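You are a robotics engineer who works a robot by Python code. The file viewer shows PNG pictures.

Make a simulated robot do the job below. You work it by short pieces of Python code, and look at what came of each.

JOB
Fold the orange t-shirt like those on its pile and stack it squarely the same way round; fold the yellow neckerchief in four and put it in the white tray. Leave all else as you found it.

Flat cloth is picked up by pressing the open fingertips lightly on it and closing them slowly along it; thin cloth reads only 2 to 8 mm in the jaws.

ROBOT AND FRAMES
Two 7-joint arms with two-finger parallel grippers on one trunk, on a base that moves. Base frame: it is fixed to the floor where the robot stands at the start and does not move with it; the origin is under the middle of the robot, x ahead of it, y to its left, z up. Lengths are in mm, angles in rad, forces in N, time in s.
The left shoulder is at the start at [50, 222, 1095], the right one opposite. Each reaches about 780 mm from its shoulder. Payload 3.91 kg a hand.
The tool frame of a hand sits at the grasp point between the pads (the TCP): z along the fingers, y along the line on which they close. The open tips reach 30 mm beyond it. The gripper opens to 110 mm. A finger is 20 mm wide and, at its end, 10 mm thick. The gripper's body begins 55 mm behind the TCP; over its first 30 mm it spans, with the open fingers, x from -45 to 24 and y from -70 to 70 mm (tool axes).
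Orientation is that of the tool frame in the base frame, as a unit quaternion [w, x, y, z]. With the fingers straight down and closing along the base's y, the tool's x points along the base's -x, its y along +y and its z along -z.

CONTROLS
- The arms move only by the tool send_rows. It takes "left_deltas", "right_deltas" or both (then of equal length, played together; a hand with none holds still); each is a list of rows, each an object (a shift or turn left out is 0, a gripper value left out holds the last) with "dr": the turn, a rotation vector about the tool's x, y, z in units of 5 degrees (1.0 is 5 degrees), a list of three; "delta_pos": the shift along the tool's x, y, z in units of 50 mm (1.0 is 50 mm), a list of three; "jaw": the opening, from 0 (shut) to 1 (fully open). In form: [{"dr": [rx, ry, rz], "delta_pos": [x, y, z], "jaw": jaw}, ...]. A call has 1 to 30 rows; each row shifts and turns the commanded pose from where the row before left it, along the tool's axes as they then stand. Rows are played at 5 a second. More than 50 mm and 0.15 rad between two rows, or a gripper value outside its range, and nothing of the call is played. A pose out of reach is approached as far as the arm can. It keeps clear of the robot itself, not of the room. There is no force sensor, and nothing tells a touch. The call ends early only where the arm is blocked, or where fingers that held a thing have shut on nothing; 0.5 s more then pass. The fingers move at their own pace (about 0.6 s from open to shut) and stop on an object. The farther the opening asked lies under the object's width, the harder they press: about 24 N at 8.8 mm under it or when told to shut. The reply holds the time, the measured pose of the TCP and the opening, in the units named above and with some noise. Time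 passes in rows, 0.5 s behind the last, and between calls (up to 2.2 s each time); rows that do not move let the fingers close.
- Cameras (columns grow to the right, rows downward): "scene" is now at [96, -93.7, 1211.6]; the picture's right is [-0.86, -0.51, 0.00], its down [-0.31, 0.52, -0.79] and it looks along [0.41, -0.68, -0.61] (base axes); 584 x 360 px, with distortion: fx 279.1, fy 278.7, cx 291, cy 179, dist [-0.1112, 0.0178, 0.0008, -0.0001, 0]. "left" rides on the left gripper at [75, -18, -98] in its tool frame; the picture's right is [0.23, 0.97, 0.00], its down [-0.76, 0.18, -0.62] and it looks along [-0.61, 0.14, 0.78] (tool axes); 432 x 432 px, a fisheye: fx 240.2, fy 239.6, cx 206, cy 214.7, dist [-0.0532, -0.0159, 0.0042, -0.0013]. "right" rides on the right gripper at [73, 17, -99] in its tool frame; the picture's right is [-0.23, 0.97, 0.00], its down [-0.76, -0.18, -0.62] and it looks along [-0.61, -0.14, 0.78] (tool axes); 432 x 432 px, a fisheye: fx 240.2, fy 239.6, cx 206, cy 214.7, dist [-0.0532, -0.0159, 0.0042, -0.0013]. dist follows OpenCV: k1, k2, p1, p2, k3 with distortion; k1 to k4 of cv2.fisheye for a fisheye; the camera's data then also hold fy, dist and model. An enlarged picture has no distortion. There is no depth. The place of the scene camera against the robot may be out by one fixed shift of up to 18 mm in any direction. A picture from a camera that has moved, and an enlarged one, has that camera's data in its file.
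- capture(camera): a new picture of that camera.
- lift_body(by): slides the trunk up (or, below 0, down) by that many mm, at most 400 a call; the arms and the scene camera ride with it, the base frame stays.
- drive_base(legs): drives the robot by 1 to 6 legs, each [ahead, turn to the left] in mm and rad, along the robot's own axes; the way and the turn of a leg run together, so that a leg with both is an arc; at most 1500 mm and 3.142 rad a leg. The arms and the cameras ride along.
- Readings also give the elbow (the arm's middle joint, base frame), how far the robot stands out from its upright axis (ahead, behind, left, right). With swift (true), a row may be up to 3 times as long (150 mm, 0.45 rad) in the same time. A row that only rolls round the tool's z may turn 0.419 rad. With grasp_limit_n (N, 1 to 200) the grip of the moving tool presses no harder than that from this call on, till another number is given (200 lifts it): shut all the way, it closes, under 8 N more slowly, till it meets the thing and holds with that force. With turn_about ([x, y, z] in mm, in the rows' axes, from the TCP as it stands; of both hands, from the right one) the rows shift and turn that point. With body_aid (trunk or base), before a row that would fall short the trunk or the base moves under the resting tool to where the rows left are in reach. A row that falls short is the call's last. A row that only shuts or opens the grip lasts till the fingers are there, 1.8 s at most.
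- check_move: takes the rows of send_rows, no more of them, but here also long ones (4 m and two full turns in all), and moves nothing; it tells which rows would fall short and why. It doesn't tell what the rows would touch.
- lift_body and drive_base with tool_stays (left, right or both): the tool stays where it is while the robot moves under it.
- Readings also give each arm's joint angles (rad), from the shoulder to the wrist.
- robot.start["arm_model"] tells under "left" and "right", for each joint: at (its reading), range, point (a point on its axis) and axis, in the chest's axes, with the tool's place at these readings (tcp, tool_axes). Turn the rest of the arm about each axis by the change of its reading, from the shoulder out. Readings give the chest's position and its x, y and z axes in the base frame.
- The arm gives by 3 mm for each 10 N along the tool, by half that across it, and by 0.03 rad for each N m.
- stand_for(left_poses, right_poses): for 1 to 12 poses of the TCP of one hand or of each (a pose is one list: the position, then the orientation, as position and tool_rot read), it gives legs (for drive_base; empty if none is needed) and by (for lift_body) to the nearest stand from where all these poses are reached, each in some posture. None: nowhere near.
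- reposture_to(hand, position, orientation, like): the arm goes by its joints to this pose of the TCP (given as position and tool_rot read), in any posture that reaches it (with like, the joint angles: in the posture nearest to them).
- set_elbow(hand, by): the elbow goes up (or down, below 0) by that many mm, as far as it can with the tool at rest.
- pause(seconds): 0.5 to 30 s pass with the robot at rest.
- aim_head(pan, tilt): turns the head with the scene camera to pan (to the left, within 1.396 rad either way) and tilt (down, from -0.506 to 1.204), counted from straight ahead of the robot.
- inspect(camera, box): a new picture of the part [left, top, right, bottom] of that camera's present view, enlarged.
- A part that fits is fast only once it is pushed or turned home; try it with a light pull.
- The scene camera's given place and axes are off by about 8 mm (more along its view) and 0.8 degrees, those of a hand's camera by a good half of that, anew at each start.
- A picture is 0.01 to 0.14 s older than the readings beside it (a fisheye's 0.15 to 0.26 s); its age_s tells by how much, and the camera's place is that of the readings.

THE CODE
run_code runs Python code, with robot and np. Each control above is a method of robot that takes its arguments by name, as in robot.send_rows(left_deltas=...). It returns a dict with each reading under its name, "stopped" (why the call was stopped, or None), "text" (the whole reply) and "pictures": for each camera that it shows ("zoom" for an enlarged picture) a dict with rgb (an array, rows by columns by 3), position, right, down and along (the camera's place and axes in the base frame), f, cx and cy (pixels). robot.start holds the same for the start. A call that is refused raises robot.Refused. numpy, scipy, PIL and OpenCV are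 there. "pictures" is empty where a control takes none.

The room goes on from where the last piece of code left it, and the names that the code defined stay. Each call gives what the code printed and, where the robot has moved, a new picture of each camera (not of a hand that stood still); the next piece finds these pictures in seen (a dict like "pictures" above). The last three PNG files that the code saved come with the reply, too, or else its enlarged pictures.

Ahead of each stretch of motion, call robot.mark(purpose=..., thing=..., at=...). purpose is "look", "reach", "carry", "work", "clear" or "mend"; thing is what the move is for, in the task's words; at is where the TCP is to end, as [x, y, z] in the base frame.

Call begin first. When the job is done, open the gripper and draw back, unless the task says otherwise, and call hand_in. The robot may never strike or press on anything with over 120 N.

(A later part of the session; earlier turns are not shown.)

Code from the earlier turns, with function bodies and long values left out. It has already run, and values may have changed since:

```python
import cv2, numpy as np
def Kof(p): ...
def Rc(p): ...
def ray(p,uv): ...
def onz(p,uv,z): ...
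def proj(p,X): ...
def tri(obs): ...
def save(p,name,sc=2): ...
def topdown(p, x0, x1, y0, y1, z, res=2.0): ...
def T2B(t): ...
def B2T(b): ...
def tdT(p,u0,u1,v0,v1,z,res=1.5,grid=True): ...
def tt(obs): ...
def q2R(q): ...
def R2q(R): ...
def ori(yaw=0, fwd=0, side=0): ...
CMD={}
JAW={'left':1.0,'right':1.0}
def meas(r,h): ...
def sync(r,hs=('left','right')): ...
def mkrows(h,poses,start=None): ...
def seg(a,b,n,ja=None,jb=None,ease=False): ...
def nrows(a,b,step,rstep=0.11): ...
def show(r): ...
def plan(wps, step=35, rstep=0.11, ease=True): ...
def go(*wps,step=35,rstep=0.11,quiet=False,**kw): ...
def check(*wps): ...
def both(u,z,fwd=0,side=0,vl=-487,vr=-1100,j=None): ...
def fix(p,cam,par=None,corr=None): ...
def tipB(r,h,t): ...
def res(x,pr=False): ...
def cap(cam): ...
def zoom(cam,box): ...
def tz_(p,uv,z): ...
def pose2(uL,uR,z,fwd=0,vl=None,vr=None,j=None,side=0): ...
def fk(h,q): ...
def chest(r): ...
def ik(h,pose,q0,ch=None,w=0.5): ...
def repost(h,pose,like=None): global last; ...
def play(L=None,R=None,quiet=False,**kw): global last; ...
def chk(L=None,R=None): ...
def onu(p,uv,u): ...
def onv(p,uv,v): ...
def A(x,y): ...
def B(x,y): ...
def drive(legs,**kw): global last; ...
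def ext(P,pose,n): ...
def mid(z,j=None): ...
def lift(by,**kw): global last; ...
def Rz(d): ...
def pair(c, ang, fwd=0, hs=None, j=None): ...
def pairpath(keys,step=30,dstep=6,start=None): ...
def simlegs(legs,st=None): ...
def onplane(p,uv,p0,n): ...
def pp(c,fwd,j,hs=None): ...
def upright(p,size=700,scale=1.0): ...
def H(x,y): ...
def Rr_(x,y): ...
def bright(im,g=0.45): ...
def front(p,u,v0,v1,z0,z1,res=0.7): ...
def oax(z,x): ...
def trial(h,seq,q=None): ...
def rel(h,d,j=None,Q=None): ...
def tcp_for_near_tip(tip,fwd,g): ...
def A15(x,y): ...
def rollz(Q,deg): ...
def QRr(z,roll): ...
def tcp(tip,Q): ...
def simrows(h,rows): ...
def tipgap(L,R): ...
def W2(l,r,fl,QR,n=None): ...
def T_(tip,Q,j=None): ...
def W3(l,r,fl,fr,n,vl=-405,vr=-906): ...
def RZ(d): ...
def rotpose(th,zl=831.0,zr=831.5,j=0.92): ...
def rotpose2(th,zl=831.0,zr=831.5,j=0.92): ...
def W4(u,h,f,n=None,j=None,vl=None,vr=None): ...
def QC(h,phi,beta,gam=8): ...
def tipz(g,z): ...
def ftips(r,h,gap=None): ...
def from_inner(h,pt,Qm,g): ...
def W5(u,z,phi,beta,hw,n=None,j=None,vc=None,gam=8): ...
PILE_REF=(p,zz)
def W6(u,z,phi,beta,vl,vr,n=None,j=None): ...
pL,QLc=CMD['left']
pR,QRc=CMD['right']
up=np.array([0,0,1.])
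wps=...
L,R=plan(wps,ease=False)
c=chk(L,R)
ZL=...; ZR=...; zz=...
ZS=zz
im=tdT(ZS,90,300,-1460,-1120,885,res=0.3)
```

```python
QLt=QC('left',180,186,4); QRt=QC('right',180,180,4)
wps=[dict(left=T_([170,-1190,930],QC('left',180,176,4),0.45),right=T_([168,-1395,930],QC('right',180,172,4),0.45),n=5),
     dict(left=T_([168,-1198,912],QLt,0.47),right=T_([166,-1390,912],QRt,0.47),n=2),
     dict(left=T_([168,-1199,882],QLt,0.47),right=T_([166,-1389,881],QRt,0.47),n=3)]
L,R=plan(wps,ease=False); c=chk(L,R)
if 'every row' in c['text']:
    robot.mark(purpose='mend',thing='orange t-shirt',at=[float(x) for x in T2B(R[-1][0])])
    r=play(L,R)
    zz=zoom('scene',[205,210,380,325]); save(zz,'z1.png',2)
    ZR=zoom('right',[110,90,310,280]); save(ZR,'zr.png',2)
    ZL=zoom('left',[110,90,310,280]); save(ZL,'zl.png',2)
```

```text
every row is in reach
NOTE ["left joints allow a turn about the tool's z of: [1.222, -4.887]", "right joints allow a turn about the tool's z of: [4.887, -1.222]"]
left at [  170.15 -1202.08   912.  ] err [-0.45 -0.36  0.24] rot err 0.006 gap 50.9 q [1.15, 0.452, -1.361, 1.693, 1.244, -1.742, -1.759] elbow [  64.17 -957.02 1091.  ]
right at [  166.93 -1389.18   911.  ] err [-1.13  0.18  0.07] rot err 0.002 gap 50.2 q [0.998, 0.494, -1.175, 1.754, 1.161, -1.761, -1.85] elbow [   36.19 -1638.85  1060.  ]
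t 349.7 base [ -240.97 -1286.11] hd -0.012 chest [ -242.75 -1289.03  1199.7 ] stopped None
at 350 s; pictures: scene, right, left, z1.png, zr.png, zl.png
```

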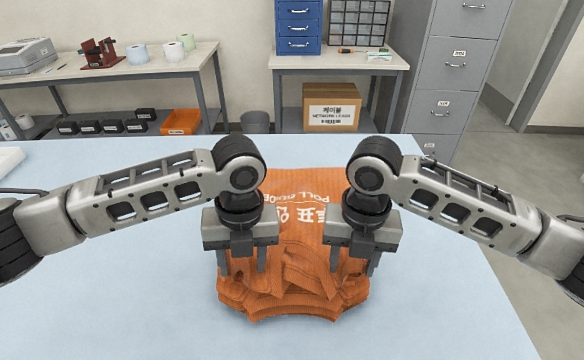

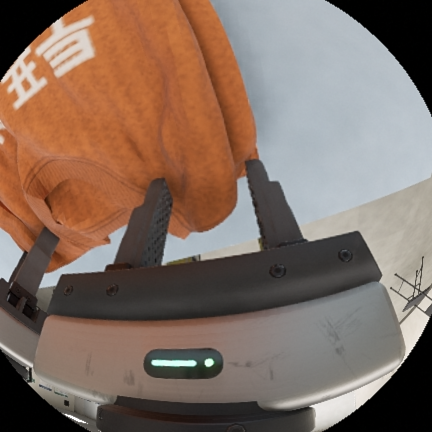

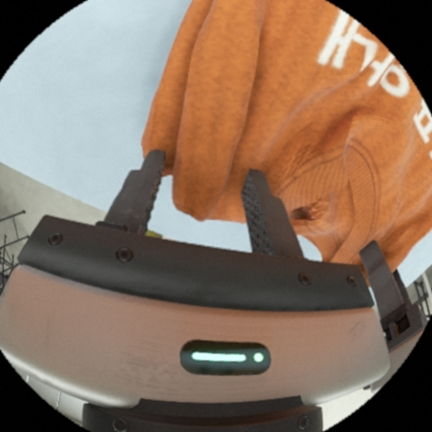

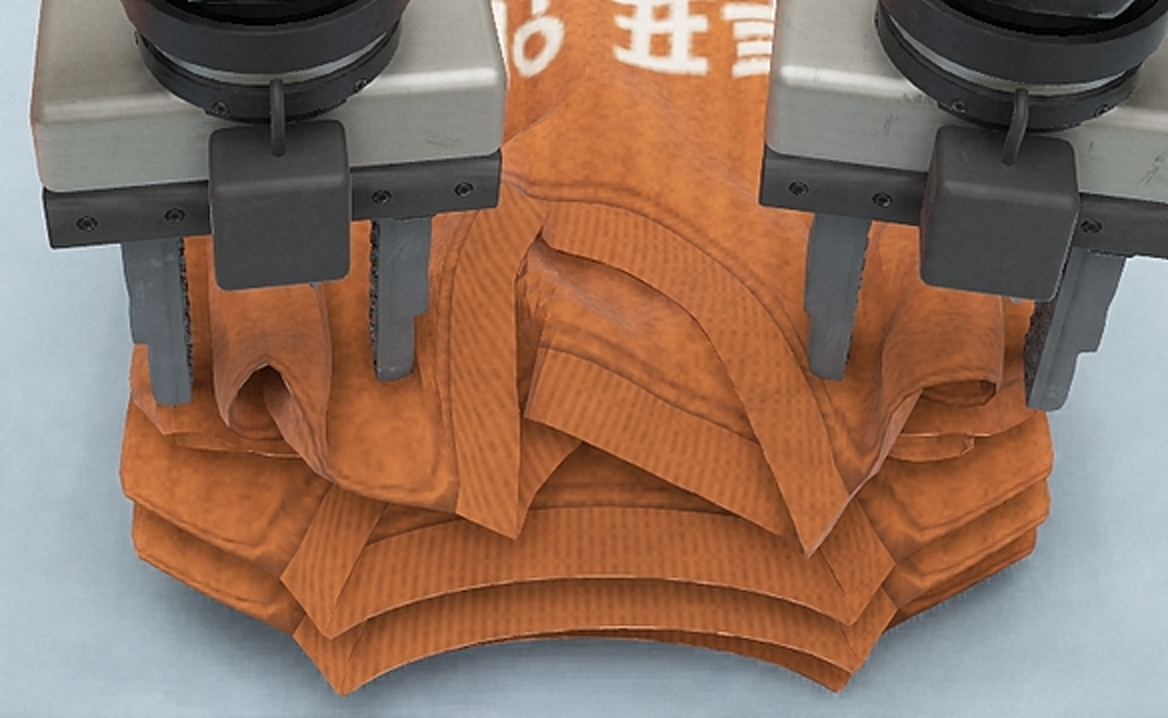

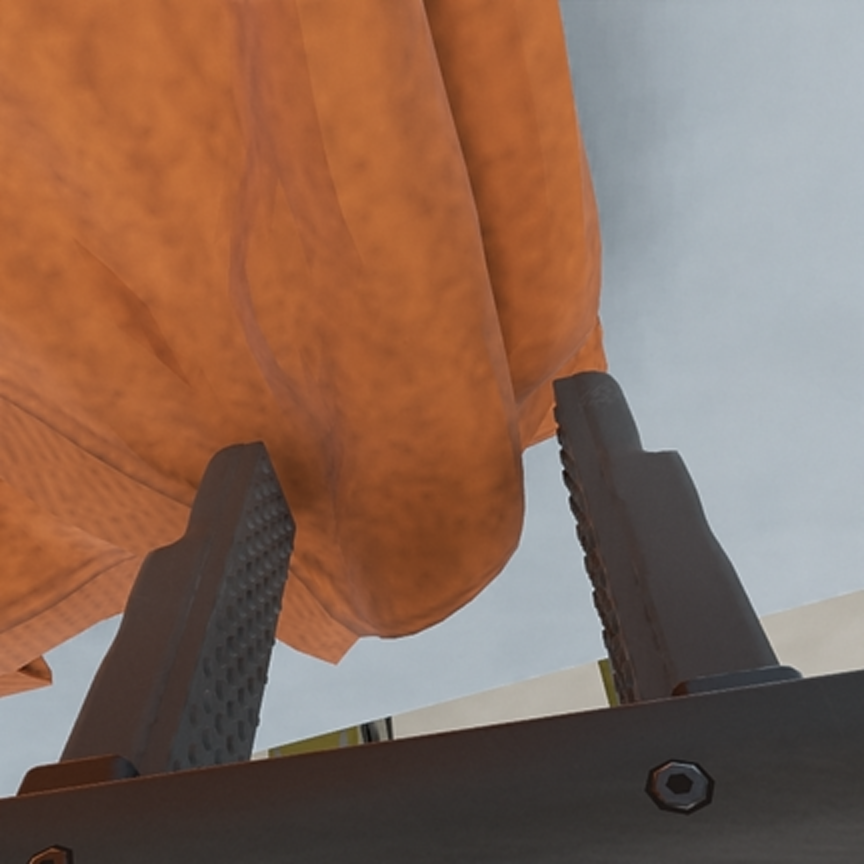

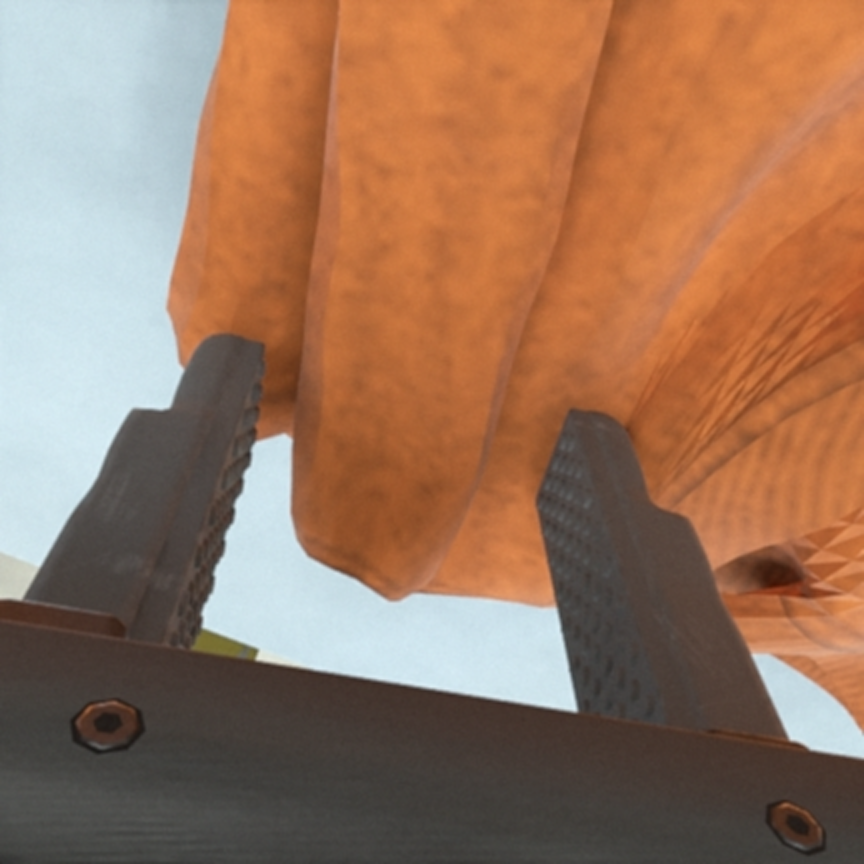

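```python
wps=[dict(left=T_([168,-1199,882],QLt,0.0),right=T_([166,-1389,881],QRt,0.0),n=5),
     dict(left=T_([168,-1199,882],QLt,0.0),right=T_([166,-1389,881],QRt,0.0),n=1),
     dict(left=T_([166,-1193,897],QC('left',180,170,4),0.0),right=T_([165,-1391,897],QC('right',180,166,4),0.0),n=2),
     dict(left=T_([162,-1178,903],QC('left',180,150,4),0.0),right=T_([162,-1400,903],QC('right',180,150,4),0.0),n=4)]
L,R=plan(wps,ease=False); c=chk(L,R)
if 'every row' in c['text']:
    robot.mark(purpose='work',thing='orange t-shirt',at=[float(x) for x in T2B(R[-1][0])])
    r=play(L,R)
    zz=zoom('scene',[195,190,390,325]); save(zz,'z1.png',2)
```

```text
every row is in reach
NOTE ["left joints allow a turn about the tool's z of: [0.873, -5.061]", "right joints allow a turn about the tool's z of: [5.411, -0.873]"]
left at [  161.07 -1163.29   929.5 ] err [-0.4  -0.39  0.58] rot err 0.006 gap 4.0 q [0.874, 0.897, -1.073, 1.943, 1.466, -1.211, -2.1] elbow [ -29.71 -847.1  1079.  ]
right at [  160.93 -1415.18   928.9 ] err [-0.54 -0.08 -0.02] rot err 0.003 gap 4.3 q [0.749, 0.81, -0.897, 1.922, 1.4, -1.333, -2.128] elbow [  -39.83 -1717.79  1049.  ]
t 358.9 base [ -240.97 -1286.11] hd -0.012 chest [ -242.75 -1289.03  1199.7 ] stopped None
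at 359 s; pictures: scene, right, left, z1.png
```

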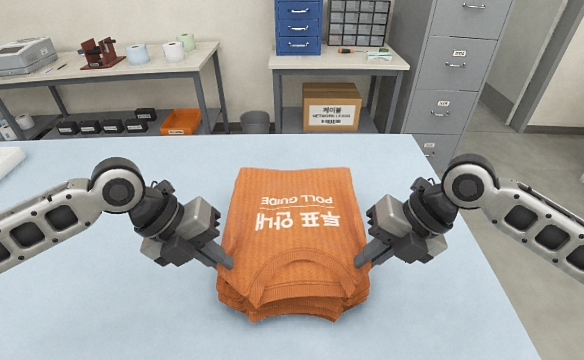

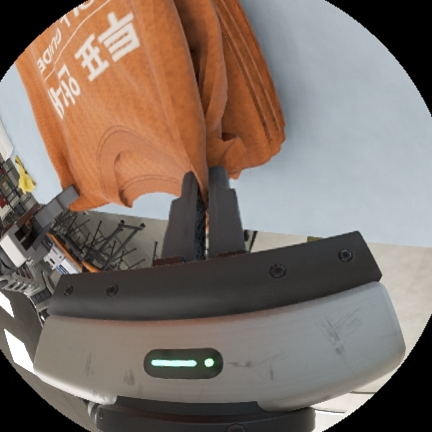

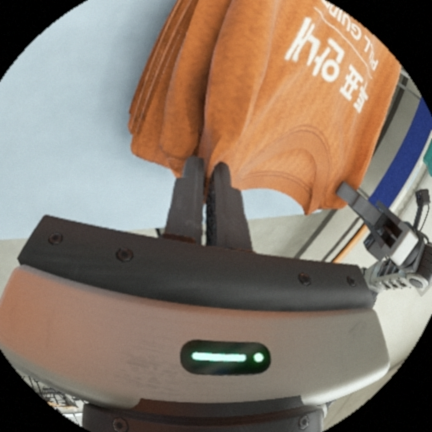

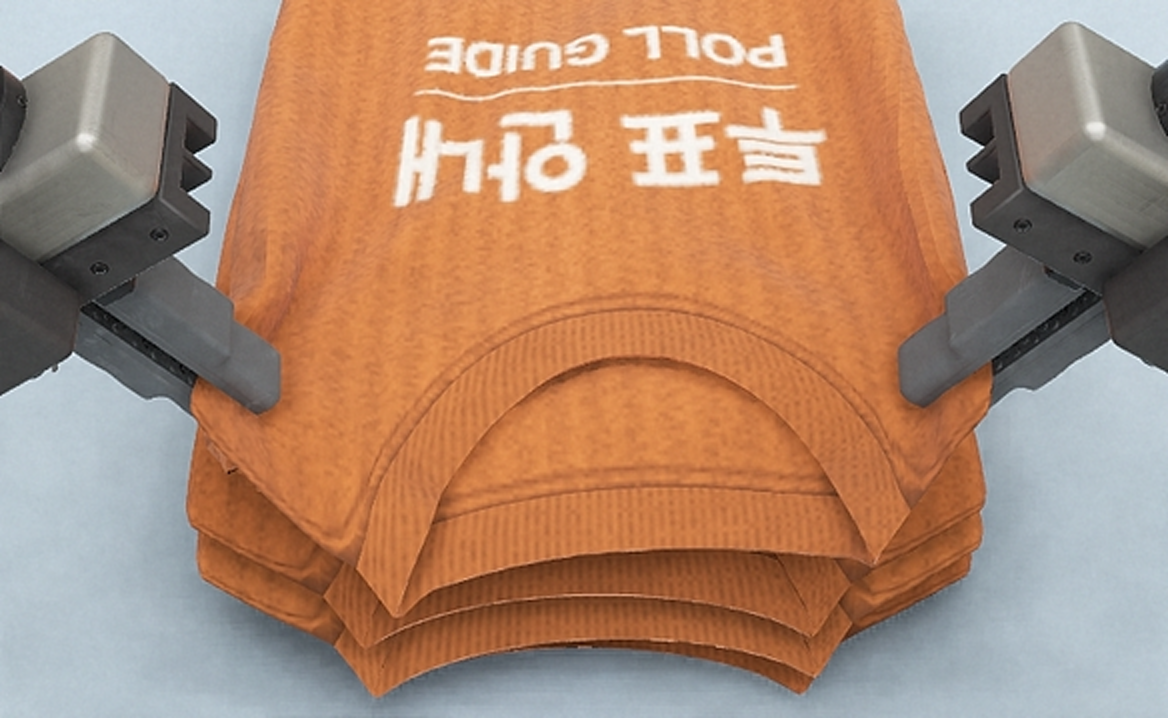

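```python
ZS=zz; pr=cap('right'); pl=cap('left')
ZR=zoom('right',[60,120,300,260]); ZL=zoom('left',[130,120,370,260])
save(ZR,'zr.png',2); save(ZL,'zl.png',2)
for k,(x,y) in {'tipL':(397,616),'tipR':(873,562),'neck':(625,357),'crestL':(192,400),'crestR':(990,385)}.items():
    print(k,[np.round(tz_(ZS,(x/2,y/2),z_)[0]) for z_ in (870,890,915)])
```

```text
tipL [array([  102., -1230.,   870.]), array([   93., -1233.,   890.]), array([   81., -1236.,   915.])]
tipR [array([  118., -1380.,   870.]), array([  108., -1376.,   890.]), array([   95., -1370.,   915.])]
neck [array([  194., -1304.,   870.]), array([  180., -1303.,   890.]), array([  164., -1302.,   915.])]
crestL [array([  178., -1151.,   870.]), array([  166., -1157.,   890.]), array([  150., -1165.,   915.])]
crestR [array([  181., -1432.,   870.]), array([  168., -1425.,   890.]), array([  152., -1417.,   915.])]
at 359 s; pictures: zr.png, zl.png
```

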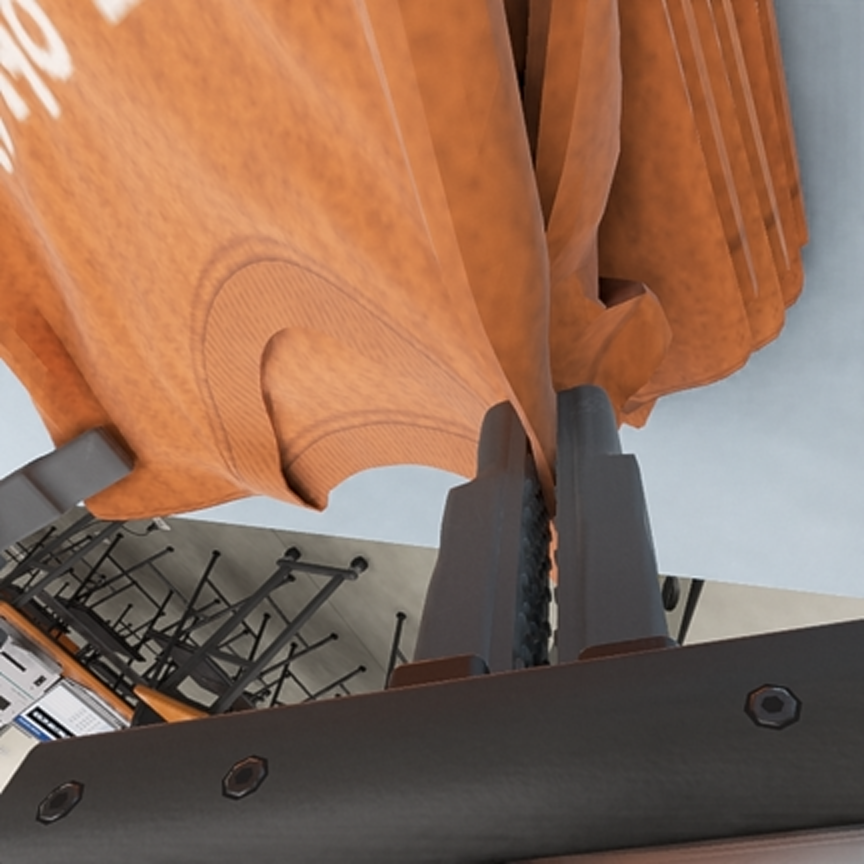

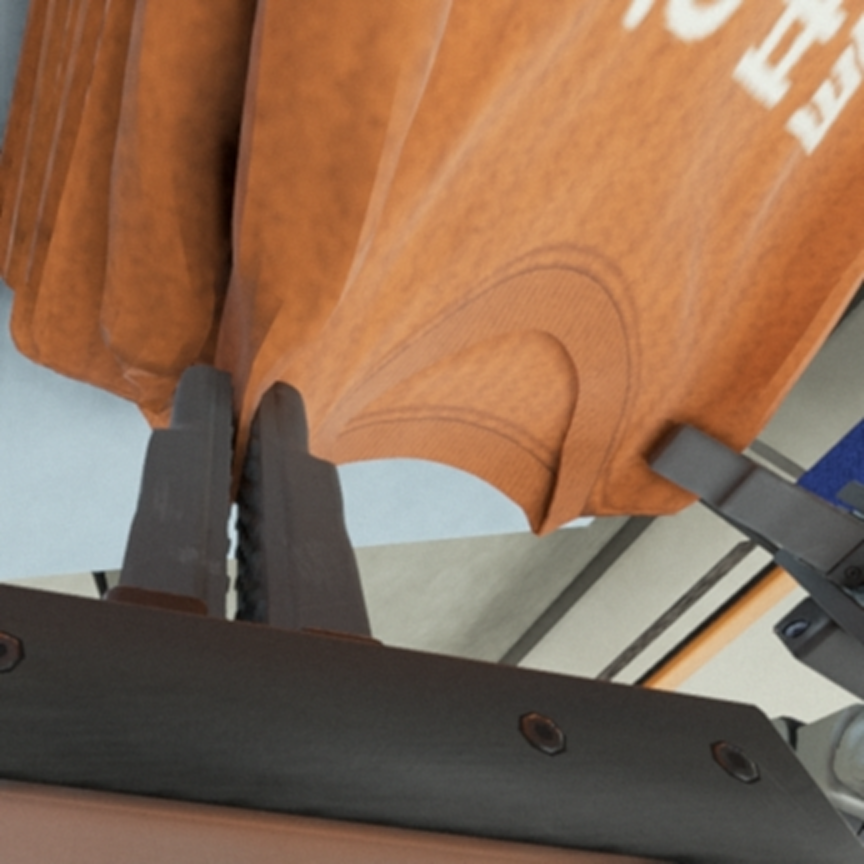

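```python
def W7(u,z,beta,vl,vr,n,j,phi=178):
    return dict(left=T_([u,vl,z],QC('left',phi,beta,4),j),right=T_([u,vr,z],QC('right',phi,beta,4),j),n=n)
wps=[W7(162,895,130,-1172,-1398,3,0.0),W7(162,882,118,-1172,-1398,2,0.0),W7(162,884,118,-1172,-1398,2,0.17),
     W7(162,890,118,-1134,-1436,3,0.17),W7(160,925,130,-1085,-1490,3,0.3)]
L,R=plan(wps,ease=False); c=chk(L,R)
if 'every row' in c['text']:
    robot.mark(purpose='clear',thing='orange t-shirt',at=[float(x) for x in T2B(R[-1][0])])
    r=play(L,R)
    zz=zoom('scene',[190,150,400,335]); save(zz,'z1.png',2)
    pr=cap('right'); pl=cap('left'); save(pr,'r.png',2); save(pl,'l.png',2)
```

```text
every row is in reach
NOTE ["left joints allow a turn about the tool's z of: [0.349, -5.934]", "right joints allow a turn about the tool's z of: [5.76, -0.349]"]
left at [  158.06 -1061.6    944.8 ] err [-0.7   0.46  0.51] rot err 0.006 gap 33.0 q [0.569, 1.194, -0.792, 1.803, 2.042, -1.084, -2.738] elbow [-110.82 -796.48 1104.  ]
right at [  158.09 -1513.84   943.9 ] err [-0.66 -0.9  -0.39] rot err 0.006 gap 32.9 q [0.449, 1.079, -0.59, 1.787, 1.927, -1.196, -2.681] elbow [ -116.61 -1769.22  1071.  ]
t 362.1 base [ -240.97 -1286.11] hd -0.012 chest [ -242.66 -1288.99  1199.7 ] stopped None
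at 362 s; pictures: scene, right, left, z1.png, r.png, l.png
```

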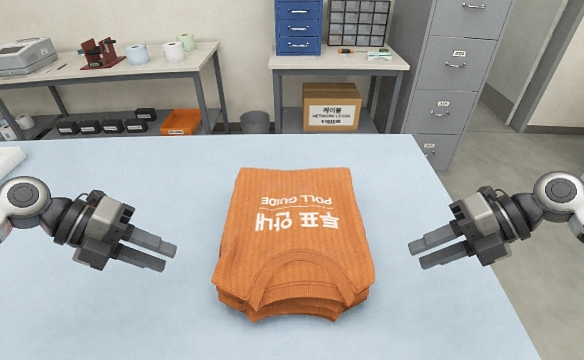

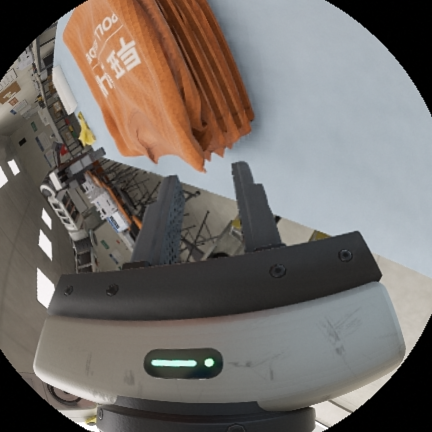

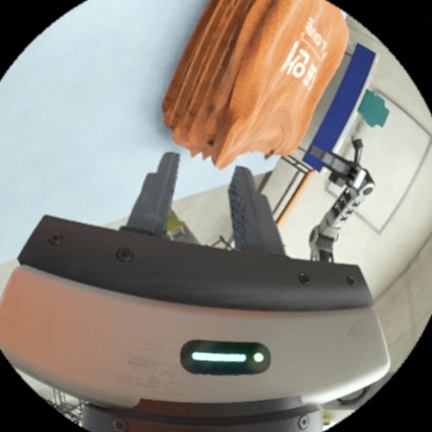

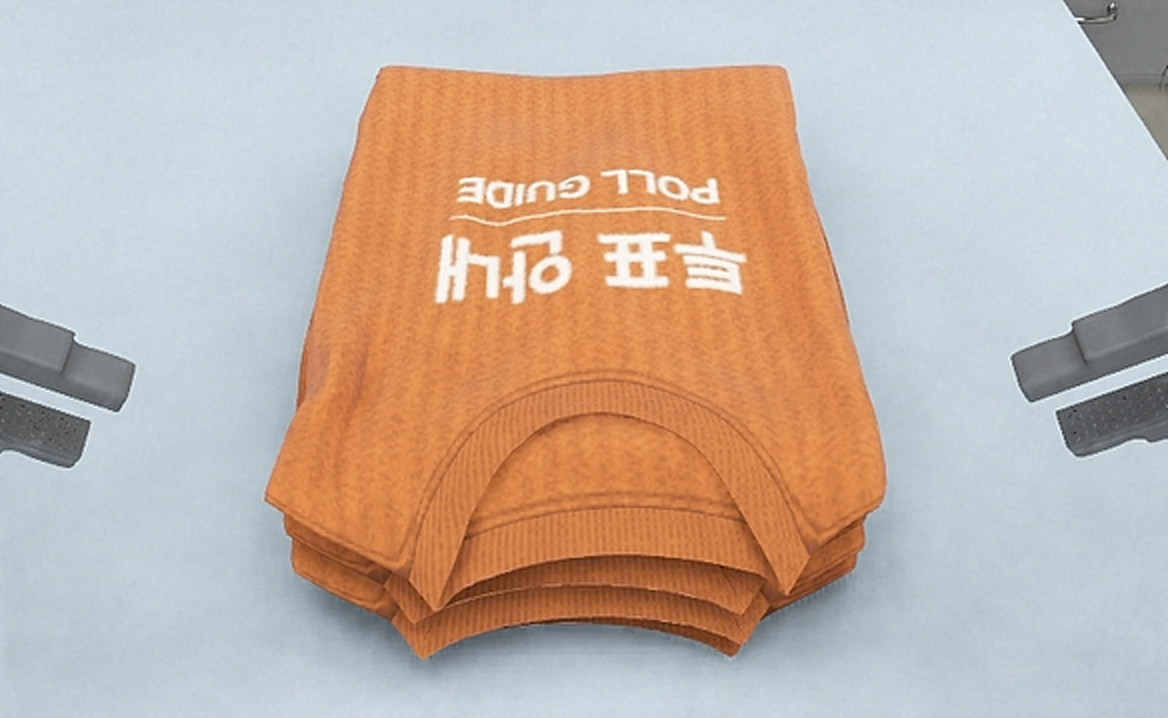

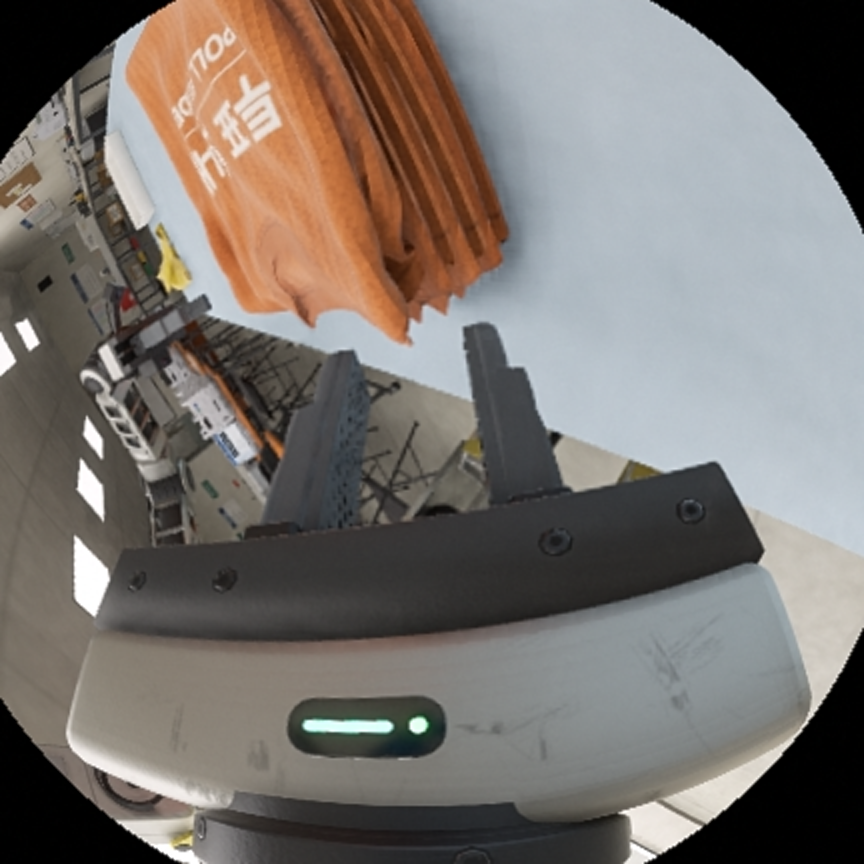

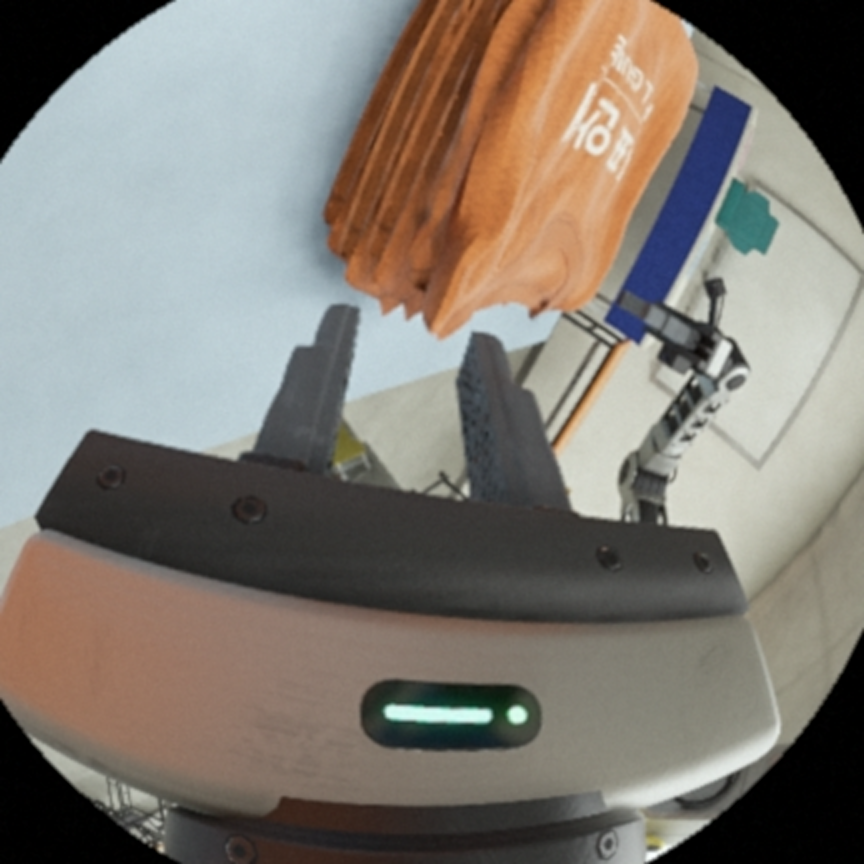

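```python
ZS=zz
print('L corner',tt([(ZS,(265/2,497/2)),(pl,(440/2,338/2))]))
print('R corner',tt([(ZS,(882/2,503/2)),(pr,(405/2,342/2))]))
print('L tip',tt([(ZS,(436/2,613/2)),(pr,(312/2,326/2))]))
print('R tip',tt([(ZS,(785/2,598/2)),(pl,(534/2,317/2))]))
print('far L',tt([(ZS,(380/2,68/2)),(pr,(127/2,68/2))]))
im=tdT(ZS,70,520,-1480,-1100,872,res=0.6); im0=tdT(PILE_REF[0],70,520,-1480,-1100,848,res=0.6)
save(np.hstack([np.array(im0),np.array(im)]),'t.png',1)
z3=zoom('right',[130,60,280,190]); save(z3,'z3.png',2)
z4=zoom('left',[150,60,300,190]); save(z4,'z4.png',2)
```

```text
L corner (array([  136.18, -1155.23,   895.97]), [0.9, 0.9])
R corner (array([  134.15, -1422.75,   887.77]), [0.0, 0.0])
L tip (array([  103.66, -1227.73,   858.81]), [1.8, 1.8])
R tip (array([  109.49, -1380.66,   858.55]), [2.5, 2.5])
far L (array([  440.64, -1162.97,   892.51]), [2.4, 2.4])
at 362 s; pictures: t.png, z3.png, z4.png
```

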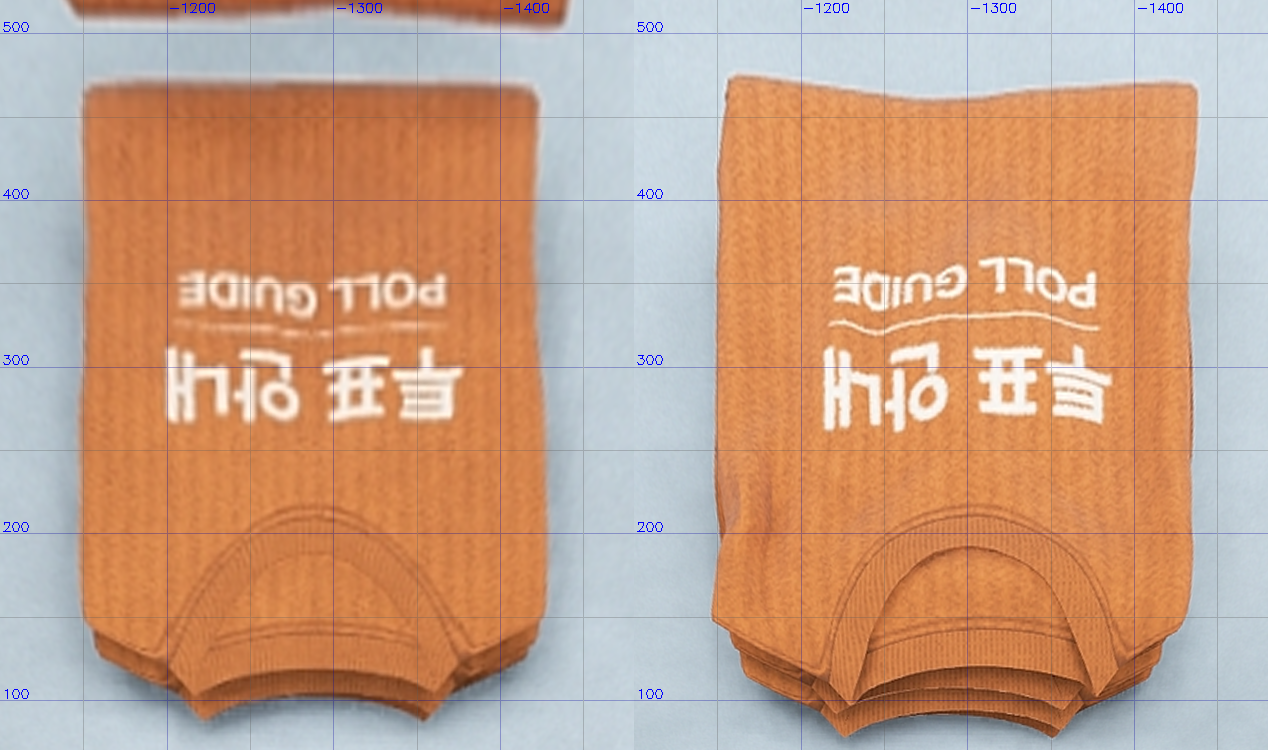

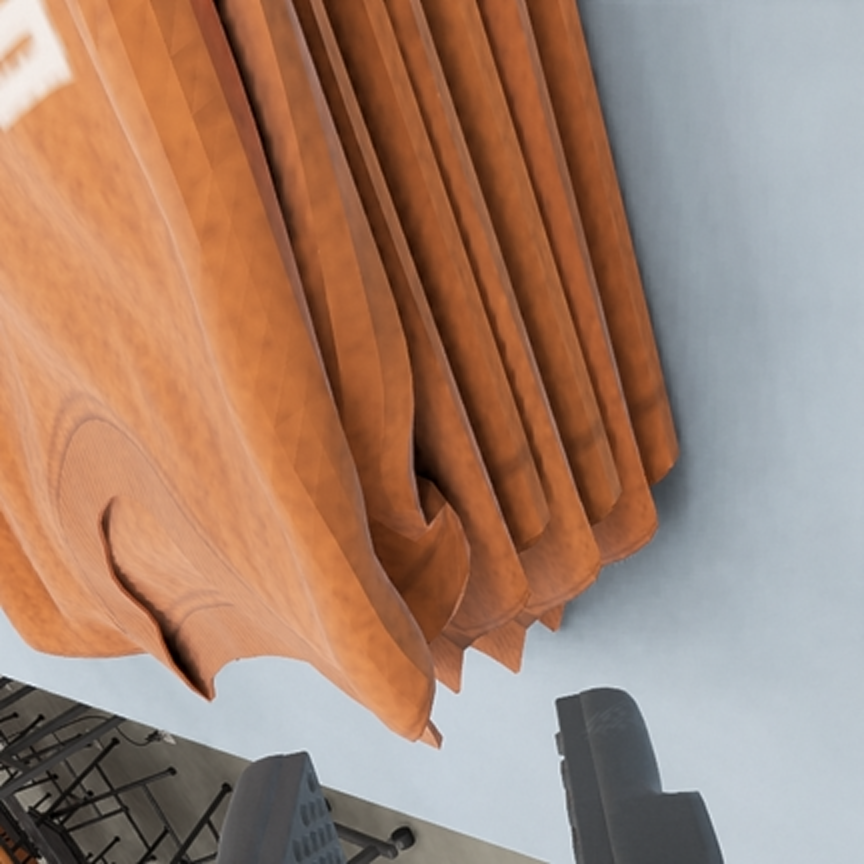

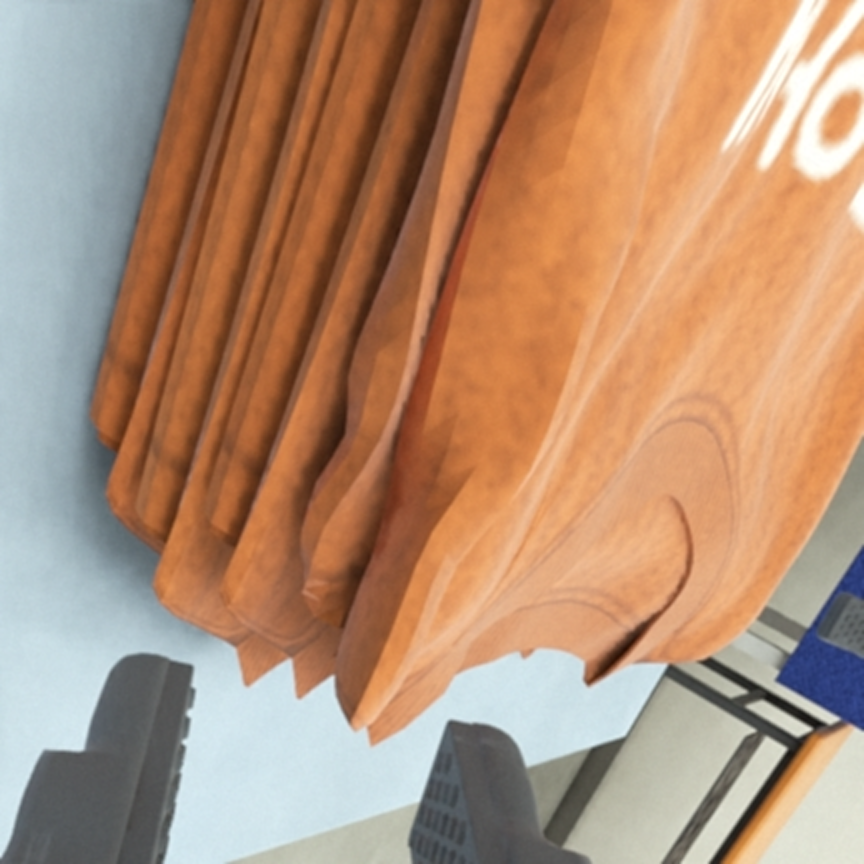

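```python
z5=zoom('left',[250,10,350,170]); save(z5,'z5.png',2)
z6=zoom('right',[70,0,170,170]); save(z6,'z6.png',2)
print('neck bottom',tt([(ZS,(598/2,413/2)),(z4,(690/2,540/2))]),tt([(ZS,(598/2,413/2)),(z3,(102/2,530/2))]))
```

```text
neck bottom (array([  180.52, -1300.33,   889.58]), [0.6, 0.6]) (array([  180.93, -1300.27,   887.62]), [0.2, 0.2])
at 362 s; pictures: z5.png, z6.png
```

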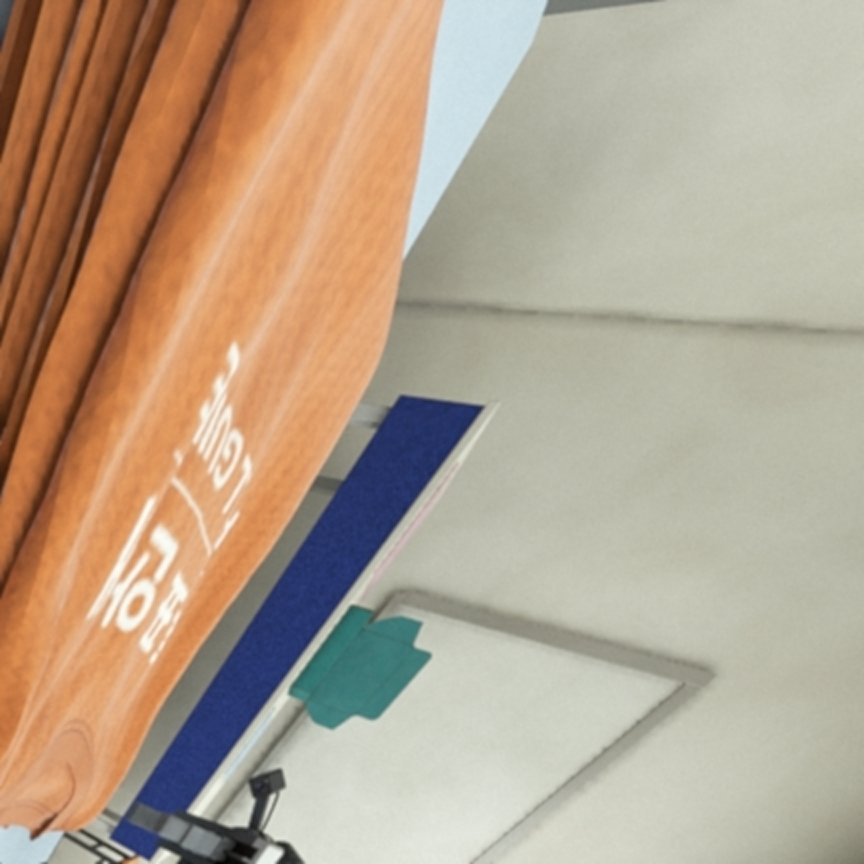

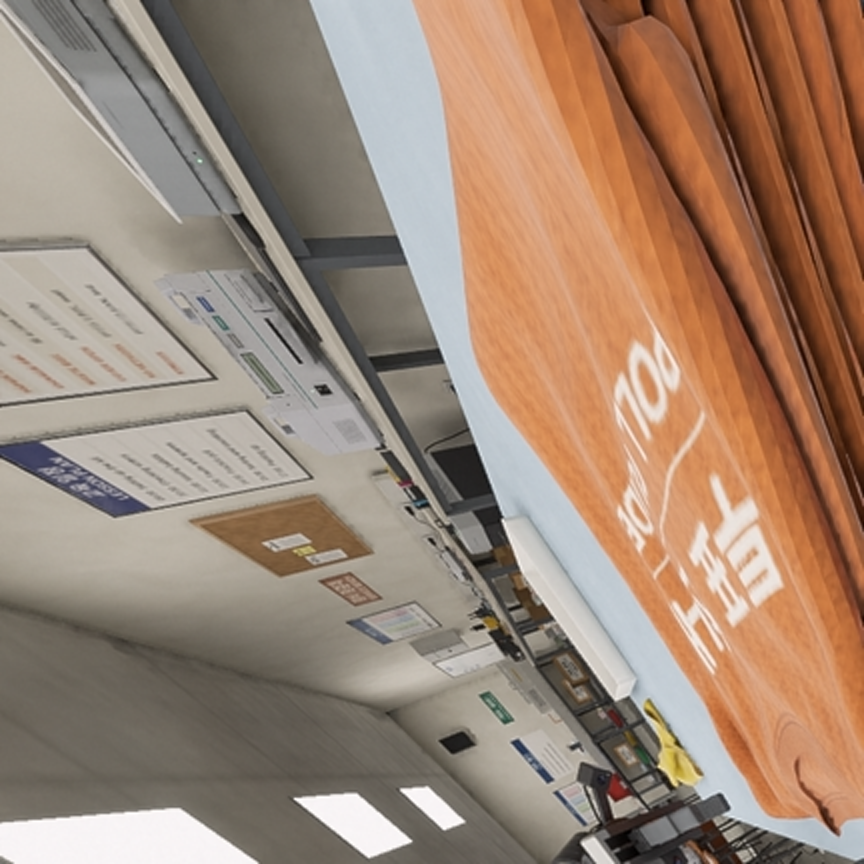

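```python
robot.mark(purpose='look',thing='yellow neckerchief',at=[float(x) for x in T2B(CMD['left'][0])])
robot.aim_head(pan=1.05,tilt=0.45)
p=cap('scene'); save(p,'s.png',2)
PK0=p
```

```text
at 364 s; pictures: scene, s.png
```

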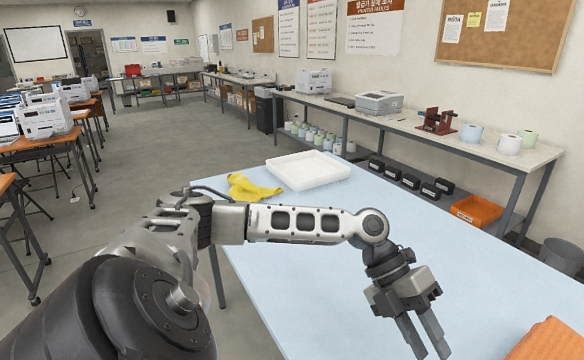

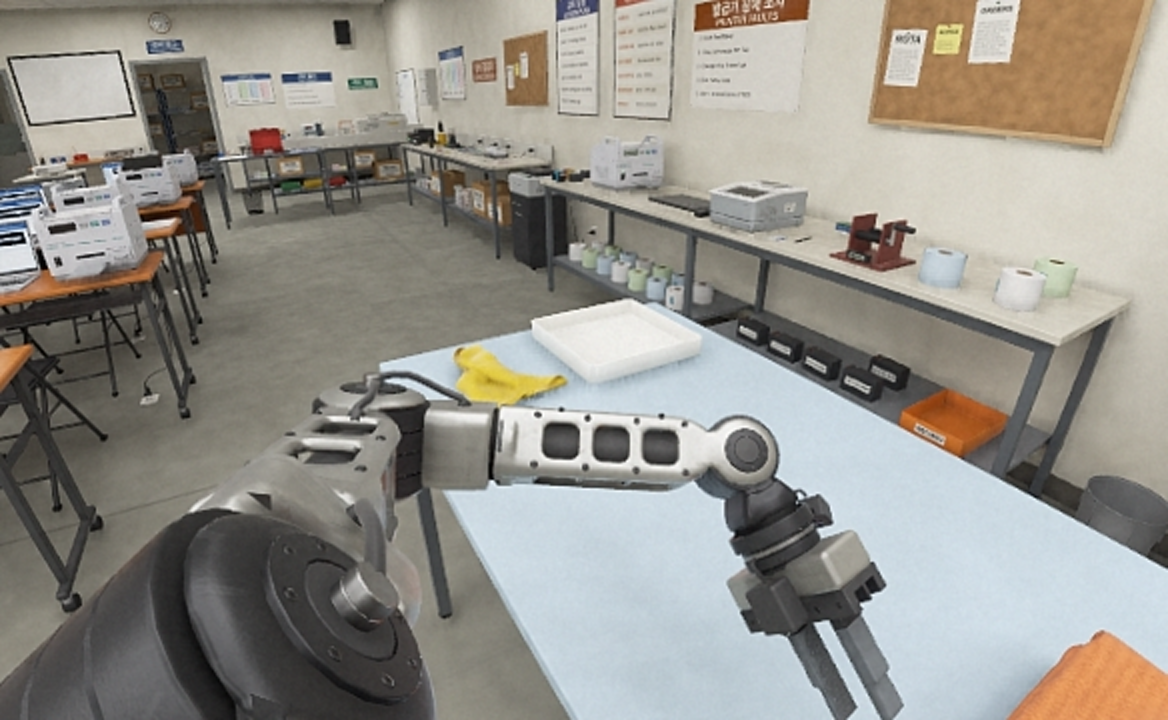

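```python
ZK0=zoom('scene',[215,165,295,210]); save(ZK0,'z1.png',2)
ZT0=zoom('scene',[255,140,360,200]); save(ZT0,'z2.png',2)
for k,(x,y) in {'nearL':(531,319),'farL':(628,298),'farR':(703,337),'nearR':(590,366)}.items():
    print(k,[np.round(tz_(p,(x/2,y/2),z_)[0]) for z_ in (835,845)])
print('bottom nearR',tz_(p,(592/2,382/2),800),'table corner',tz_(p,(381/2,362/2),799),tz_(p,(655/2,303/2),799))
```

```text
nearL [array([379., -24., 835.]), array([369., -47., 845.])]
farL [array([669., -20., 835.]), array([653., -44., 845.])]
farR [array([ 665., -327.,  835.]), array([ 648., -344.,  845.])]
nearR [array([ 370., -322.,  835.]), array([ 359., -339.,  845.])]
bottom nearR [[ 371.52 -326.8   800.  ]] table corner [[ 15.05   0.46 799.  ]] [[768.91 -10.29 799.  ]]
at 364 s; pictures: z1.png, z2.png
```

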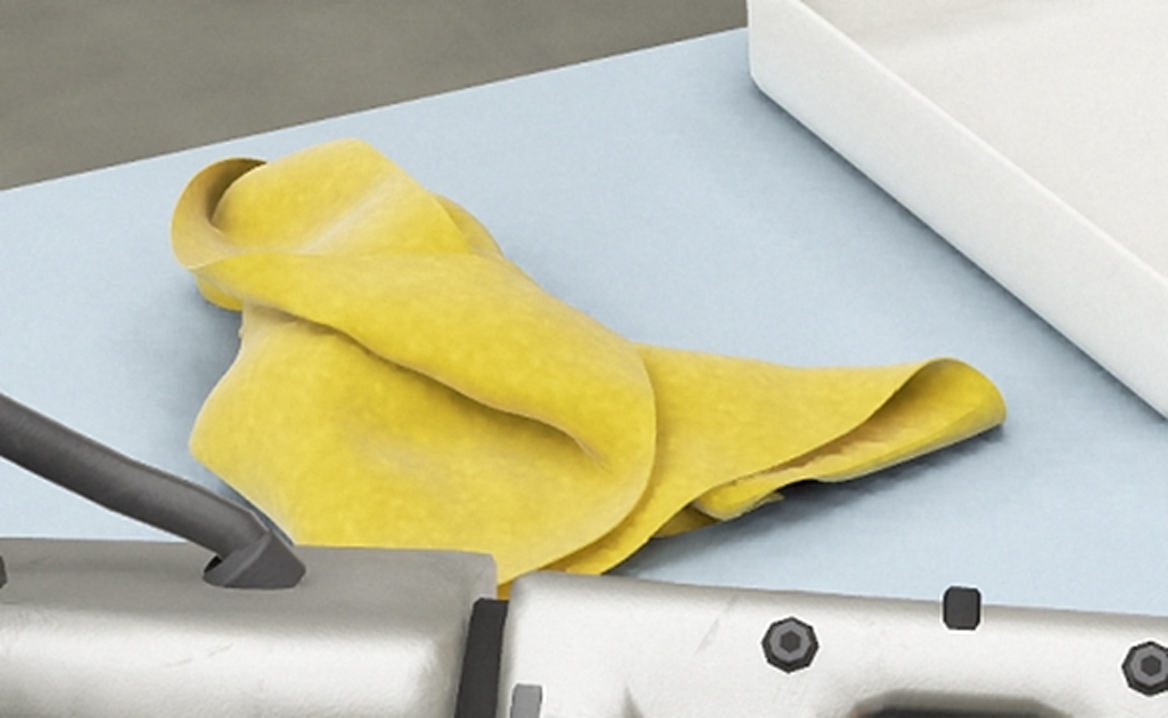

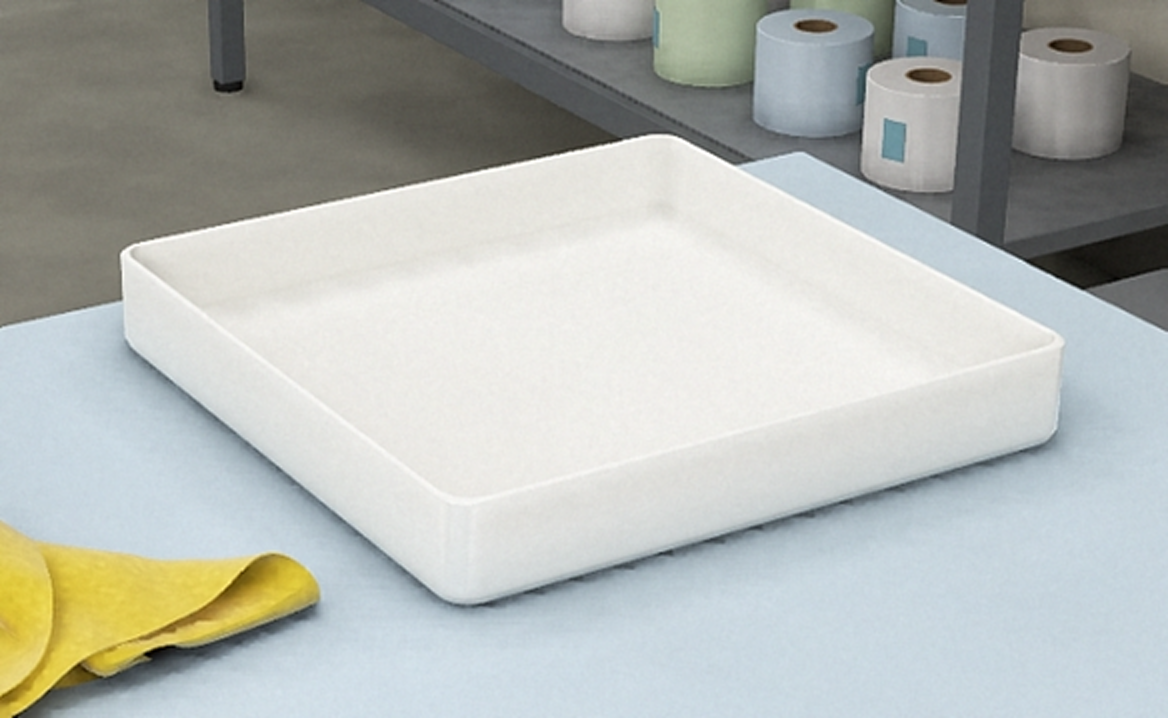

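```python
print(tz_(p,(445/2,616/2),0), tz_(p,(1033/2,495/2),0))
print(r['text'][-900:])
print({k:v for k,v in r.items() if k not in ('pictures','text')})
```

```text
[[ 45.18 -49.99   0.  ]] [[2114.84 -711.94    0.  ]]
t: 362.1
left_position: [34.9, -1429.0, 944.8]
left_tool_rot: [0.412, 0.903, -0.09, -0.085]
left_finger_gap: 33.0
left_joint angles: [0.569, 1.194, -0.792, 1.803, 2.042, -1.084, -2.738]
left_elbow: [-123.0, -1086.0, 1104.0]
right_position: [-124.8, -1852.1, 943.9]
right_tool_rot: [-0.419, 0.875, -0.235, 0.065]
right_finger_gap: 32.9
right_joint angles: [0.449, 1.079, -0.59, 1.787, 1.927, -1.196, -2.681]
right_elbow: [-472.0, -1994.0, 1071.0]
left joints allow a turn about the tool's z of: [0.349, -5.934]
right joints allow a turn about the tool's z of: [5.76, -0.349]
trunk travel left (down, up): [-441.0, 41.0]
robot x, y, heading: [-417.7, -1498.1, -0.373]
stands out: [500.0, 290.0, 560.0, 550.0]
chest position: [-420.3, -1500.2, 1199.7]
chest axes: [[0.9323, -0.3616, -0.0001], [0.3616, 0.9323, 0.0], [0.0001, -0.0001, 1.0]]
head pan, tilt: [0.002, 0.698]
{'stopped': None, 't': 362.1, 'left_position': [34.9, -1429.0, 944.8], 'left_tool_rot': [0.412, 0.903, -0.09, -0.085], 'left_finger_gap': 33.0, 'left_joint angles': [0.569, 1.194, -0.792, 1.803, 2.042, -1.084, -2.738], 'left_elbow': [-123.0, -1086.0, 1104.0], 'right_position': [-124.8, -1852.1, 943.9], 'right_tool_rot': [-0.419, 0.875, -0.235, 0.065], 'right_finger_gap': 32.9, 'right_joint angles': [0.449, 1.079, -0.59, 1.787, 1.927, -1.196, -2.681], 'right_elbow': [-472.0, -1994.0, 1071.0], "left joints allow a turn about the tool's z of": [0.349, -5.934], "right joints allow a turn about the tool's z of": [5.76, -0.349], 'trunk travel left (down, up)': [-441.0, 41.0], 'robot x, y, heading': [-417.7, -1498.1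, -0.373], 'stands out': [500.0, 290.0, 560.0, 550.0], 'chest position': [-420.3, -1500.2, 1199.7], 'chest axes': [[0.9323, -0.3616, -0.0001], [0.3616, 0.9323, 0.0], [0.0001, -0.0001, 1.0]], 'head pan, tilt': [0.002, 0.698]}
at 364 s; pictures: none, as the robot has not moved
```

```python
wps=[dict(left=([185,-1010,1010],ori(-90,15),0.4),right=([150,-1530,1010],ori(90,15),0.4))]
L,R=plan(wps,step=40,rstep=0.145); print(len(L)); c=chk(L,R)
legs=[[-30,0.6],[0,0.983],[858,0],[0,-1.571]]
print(simlegs(legs))
if 'every row' in c['text']:
    robot.mark(purpose='reach',thing='yellow neckerchief',at=[float(x) for x in T2B(np.array([155,-155,1010.]))])
    r=play(L,R)
    r=drive(legs)
    robot.aim_head(pan=0.3,tilt=0.8)
    p=cap('scene'); save(p,'s.png',2)
    pl=cap('left'); save(pl,'l.png',2)
```

```text
11
every row is in reach
[(-271, -1297, np.float64(0.591)), (-271, -1297, np.float64(1.574)), (-274, -439, np.float64(1.574)), (-274, -439, np.float64(0.003))]
Traceback (most recent call last):
  File "code168", line 7, in <module>
    r=play(L,R)
  File "code24", line 10, in play
    r=robot.send_rows(**a,**kw); last=r
Refused: row 4 steps farther than a row can; nothing moved
at 364 s; pictures: scene
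```

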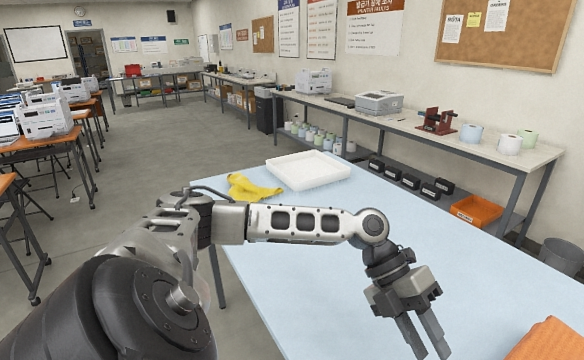

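```python
print(CMD['left'][0],CMD['right'][0],JAW)
assert abs(CMD['left'][0][2]-944.5)<3
L,R=plan(wps,step=40,rstep=0.115); print(len(L)); c=chk(L,R)
if 'every row' in c['text']:
    r=play(L,R)
    r=drive(legs)
    robot.aim_head(pan=0.3,tilt=0.8)
    p=cap('scene'); save(p,'s.png',2)
    pl=cap('left'); save(pl,'l.png',2)
```

```text
[  158.75 -1062.06   944.29] [  158.75 -1512.94   944.29] {'left': 0.3, 'right': 0.3}
14
every row is in reach
NOTE ["left joints allow a turn about the tool's z of: [2.269, -3.84]", "right joints allow a turn about the tool's z of: [3.665, -2.443]"]
left at [  184.77 -1010.04  1010.  ] err [-0.23 -0.04  0.  ] rot err 0.003 gap 42.0 q [0.995, 1.119, -0.909, 2.079, 1.222, -1.627, -0.731] elbow [ -60.7  -807.49 1131.  ]
right at [  149.27 -1530.1   1010.1 ] err [-0.73 -0.1   0.1 ] rot err 0.001 gap 41.9 q [0.852, 0.983, -0.754, 2.224, 1.14, -1.796, -0.604] elbow [  -54.26 -1753.17  1094.  ]
t 367.0 base [ -240.97 -1286.11] hd -0.012 chest [ -242.84 -1289.06  1199.1 ] stopped None
left at [ 124.71 -155.36 1010.1 ] err [0. 0. 0.] rot err 0.000 gap 42.0 q [0.995, 1.117, -0.909, 2.079, 1.22, -1.628, -0.731] elbow [-129.3   36.7 1131. ]
right at [ 111.59 -676.92 1010.1 ] err [0. 0. 0.] rot err 0.000 gap 41.9 q [0.85, 0.983, -0.752, 2.224, 1.14, -1.796, -0.599] elbow [ -82.71 -907.72 1094.  ]
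t 379.3 base [-288.09 -452.63] hd 0.032 chest [-290.66 -452.64 1199.1 ] stopped None
at 381 s; pictures: scene, right, left, s.png, l.png
```

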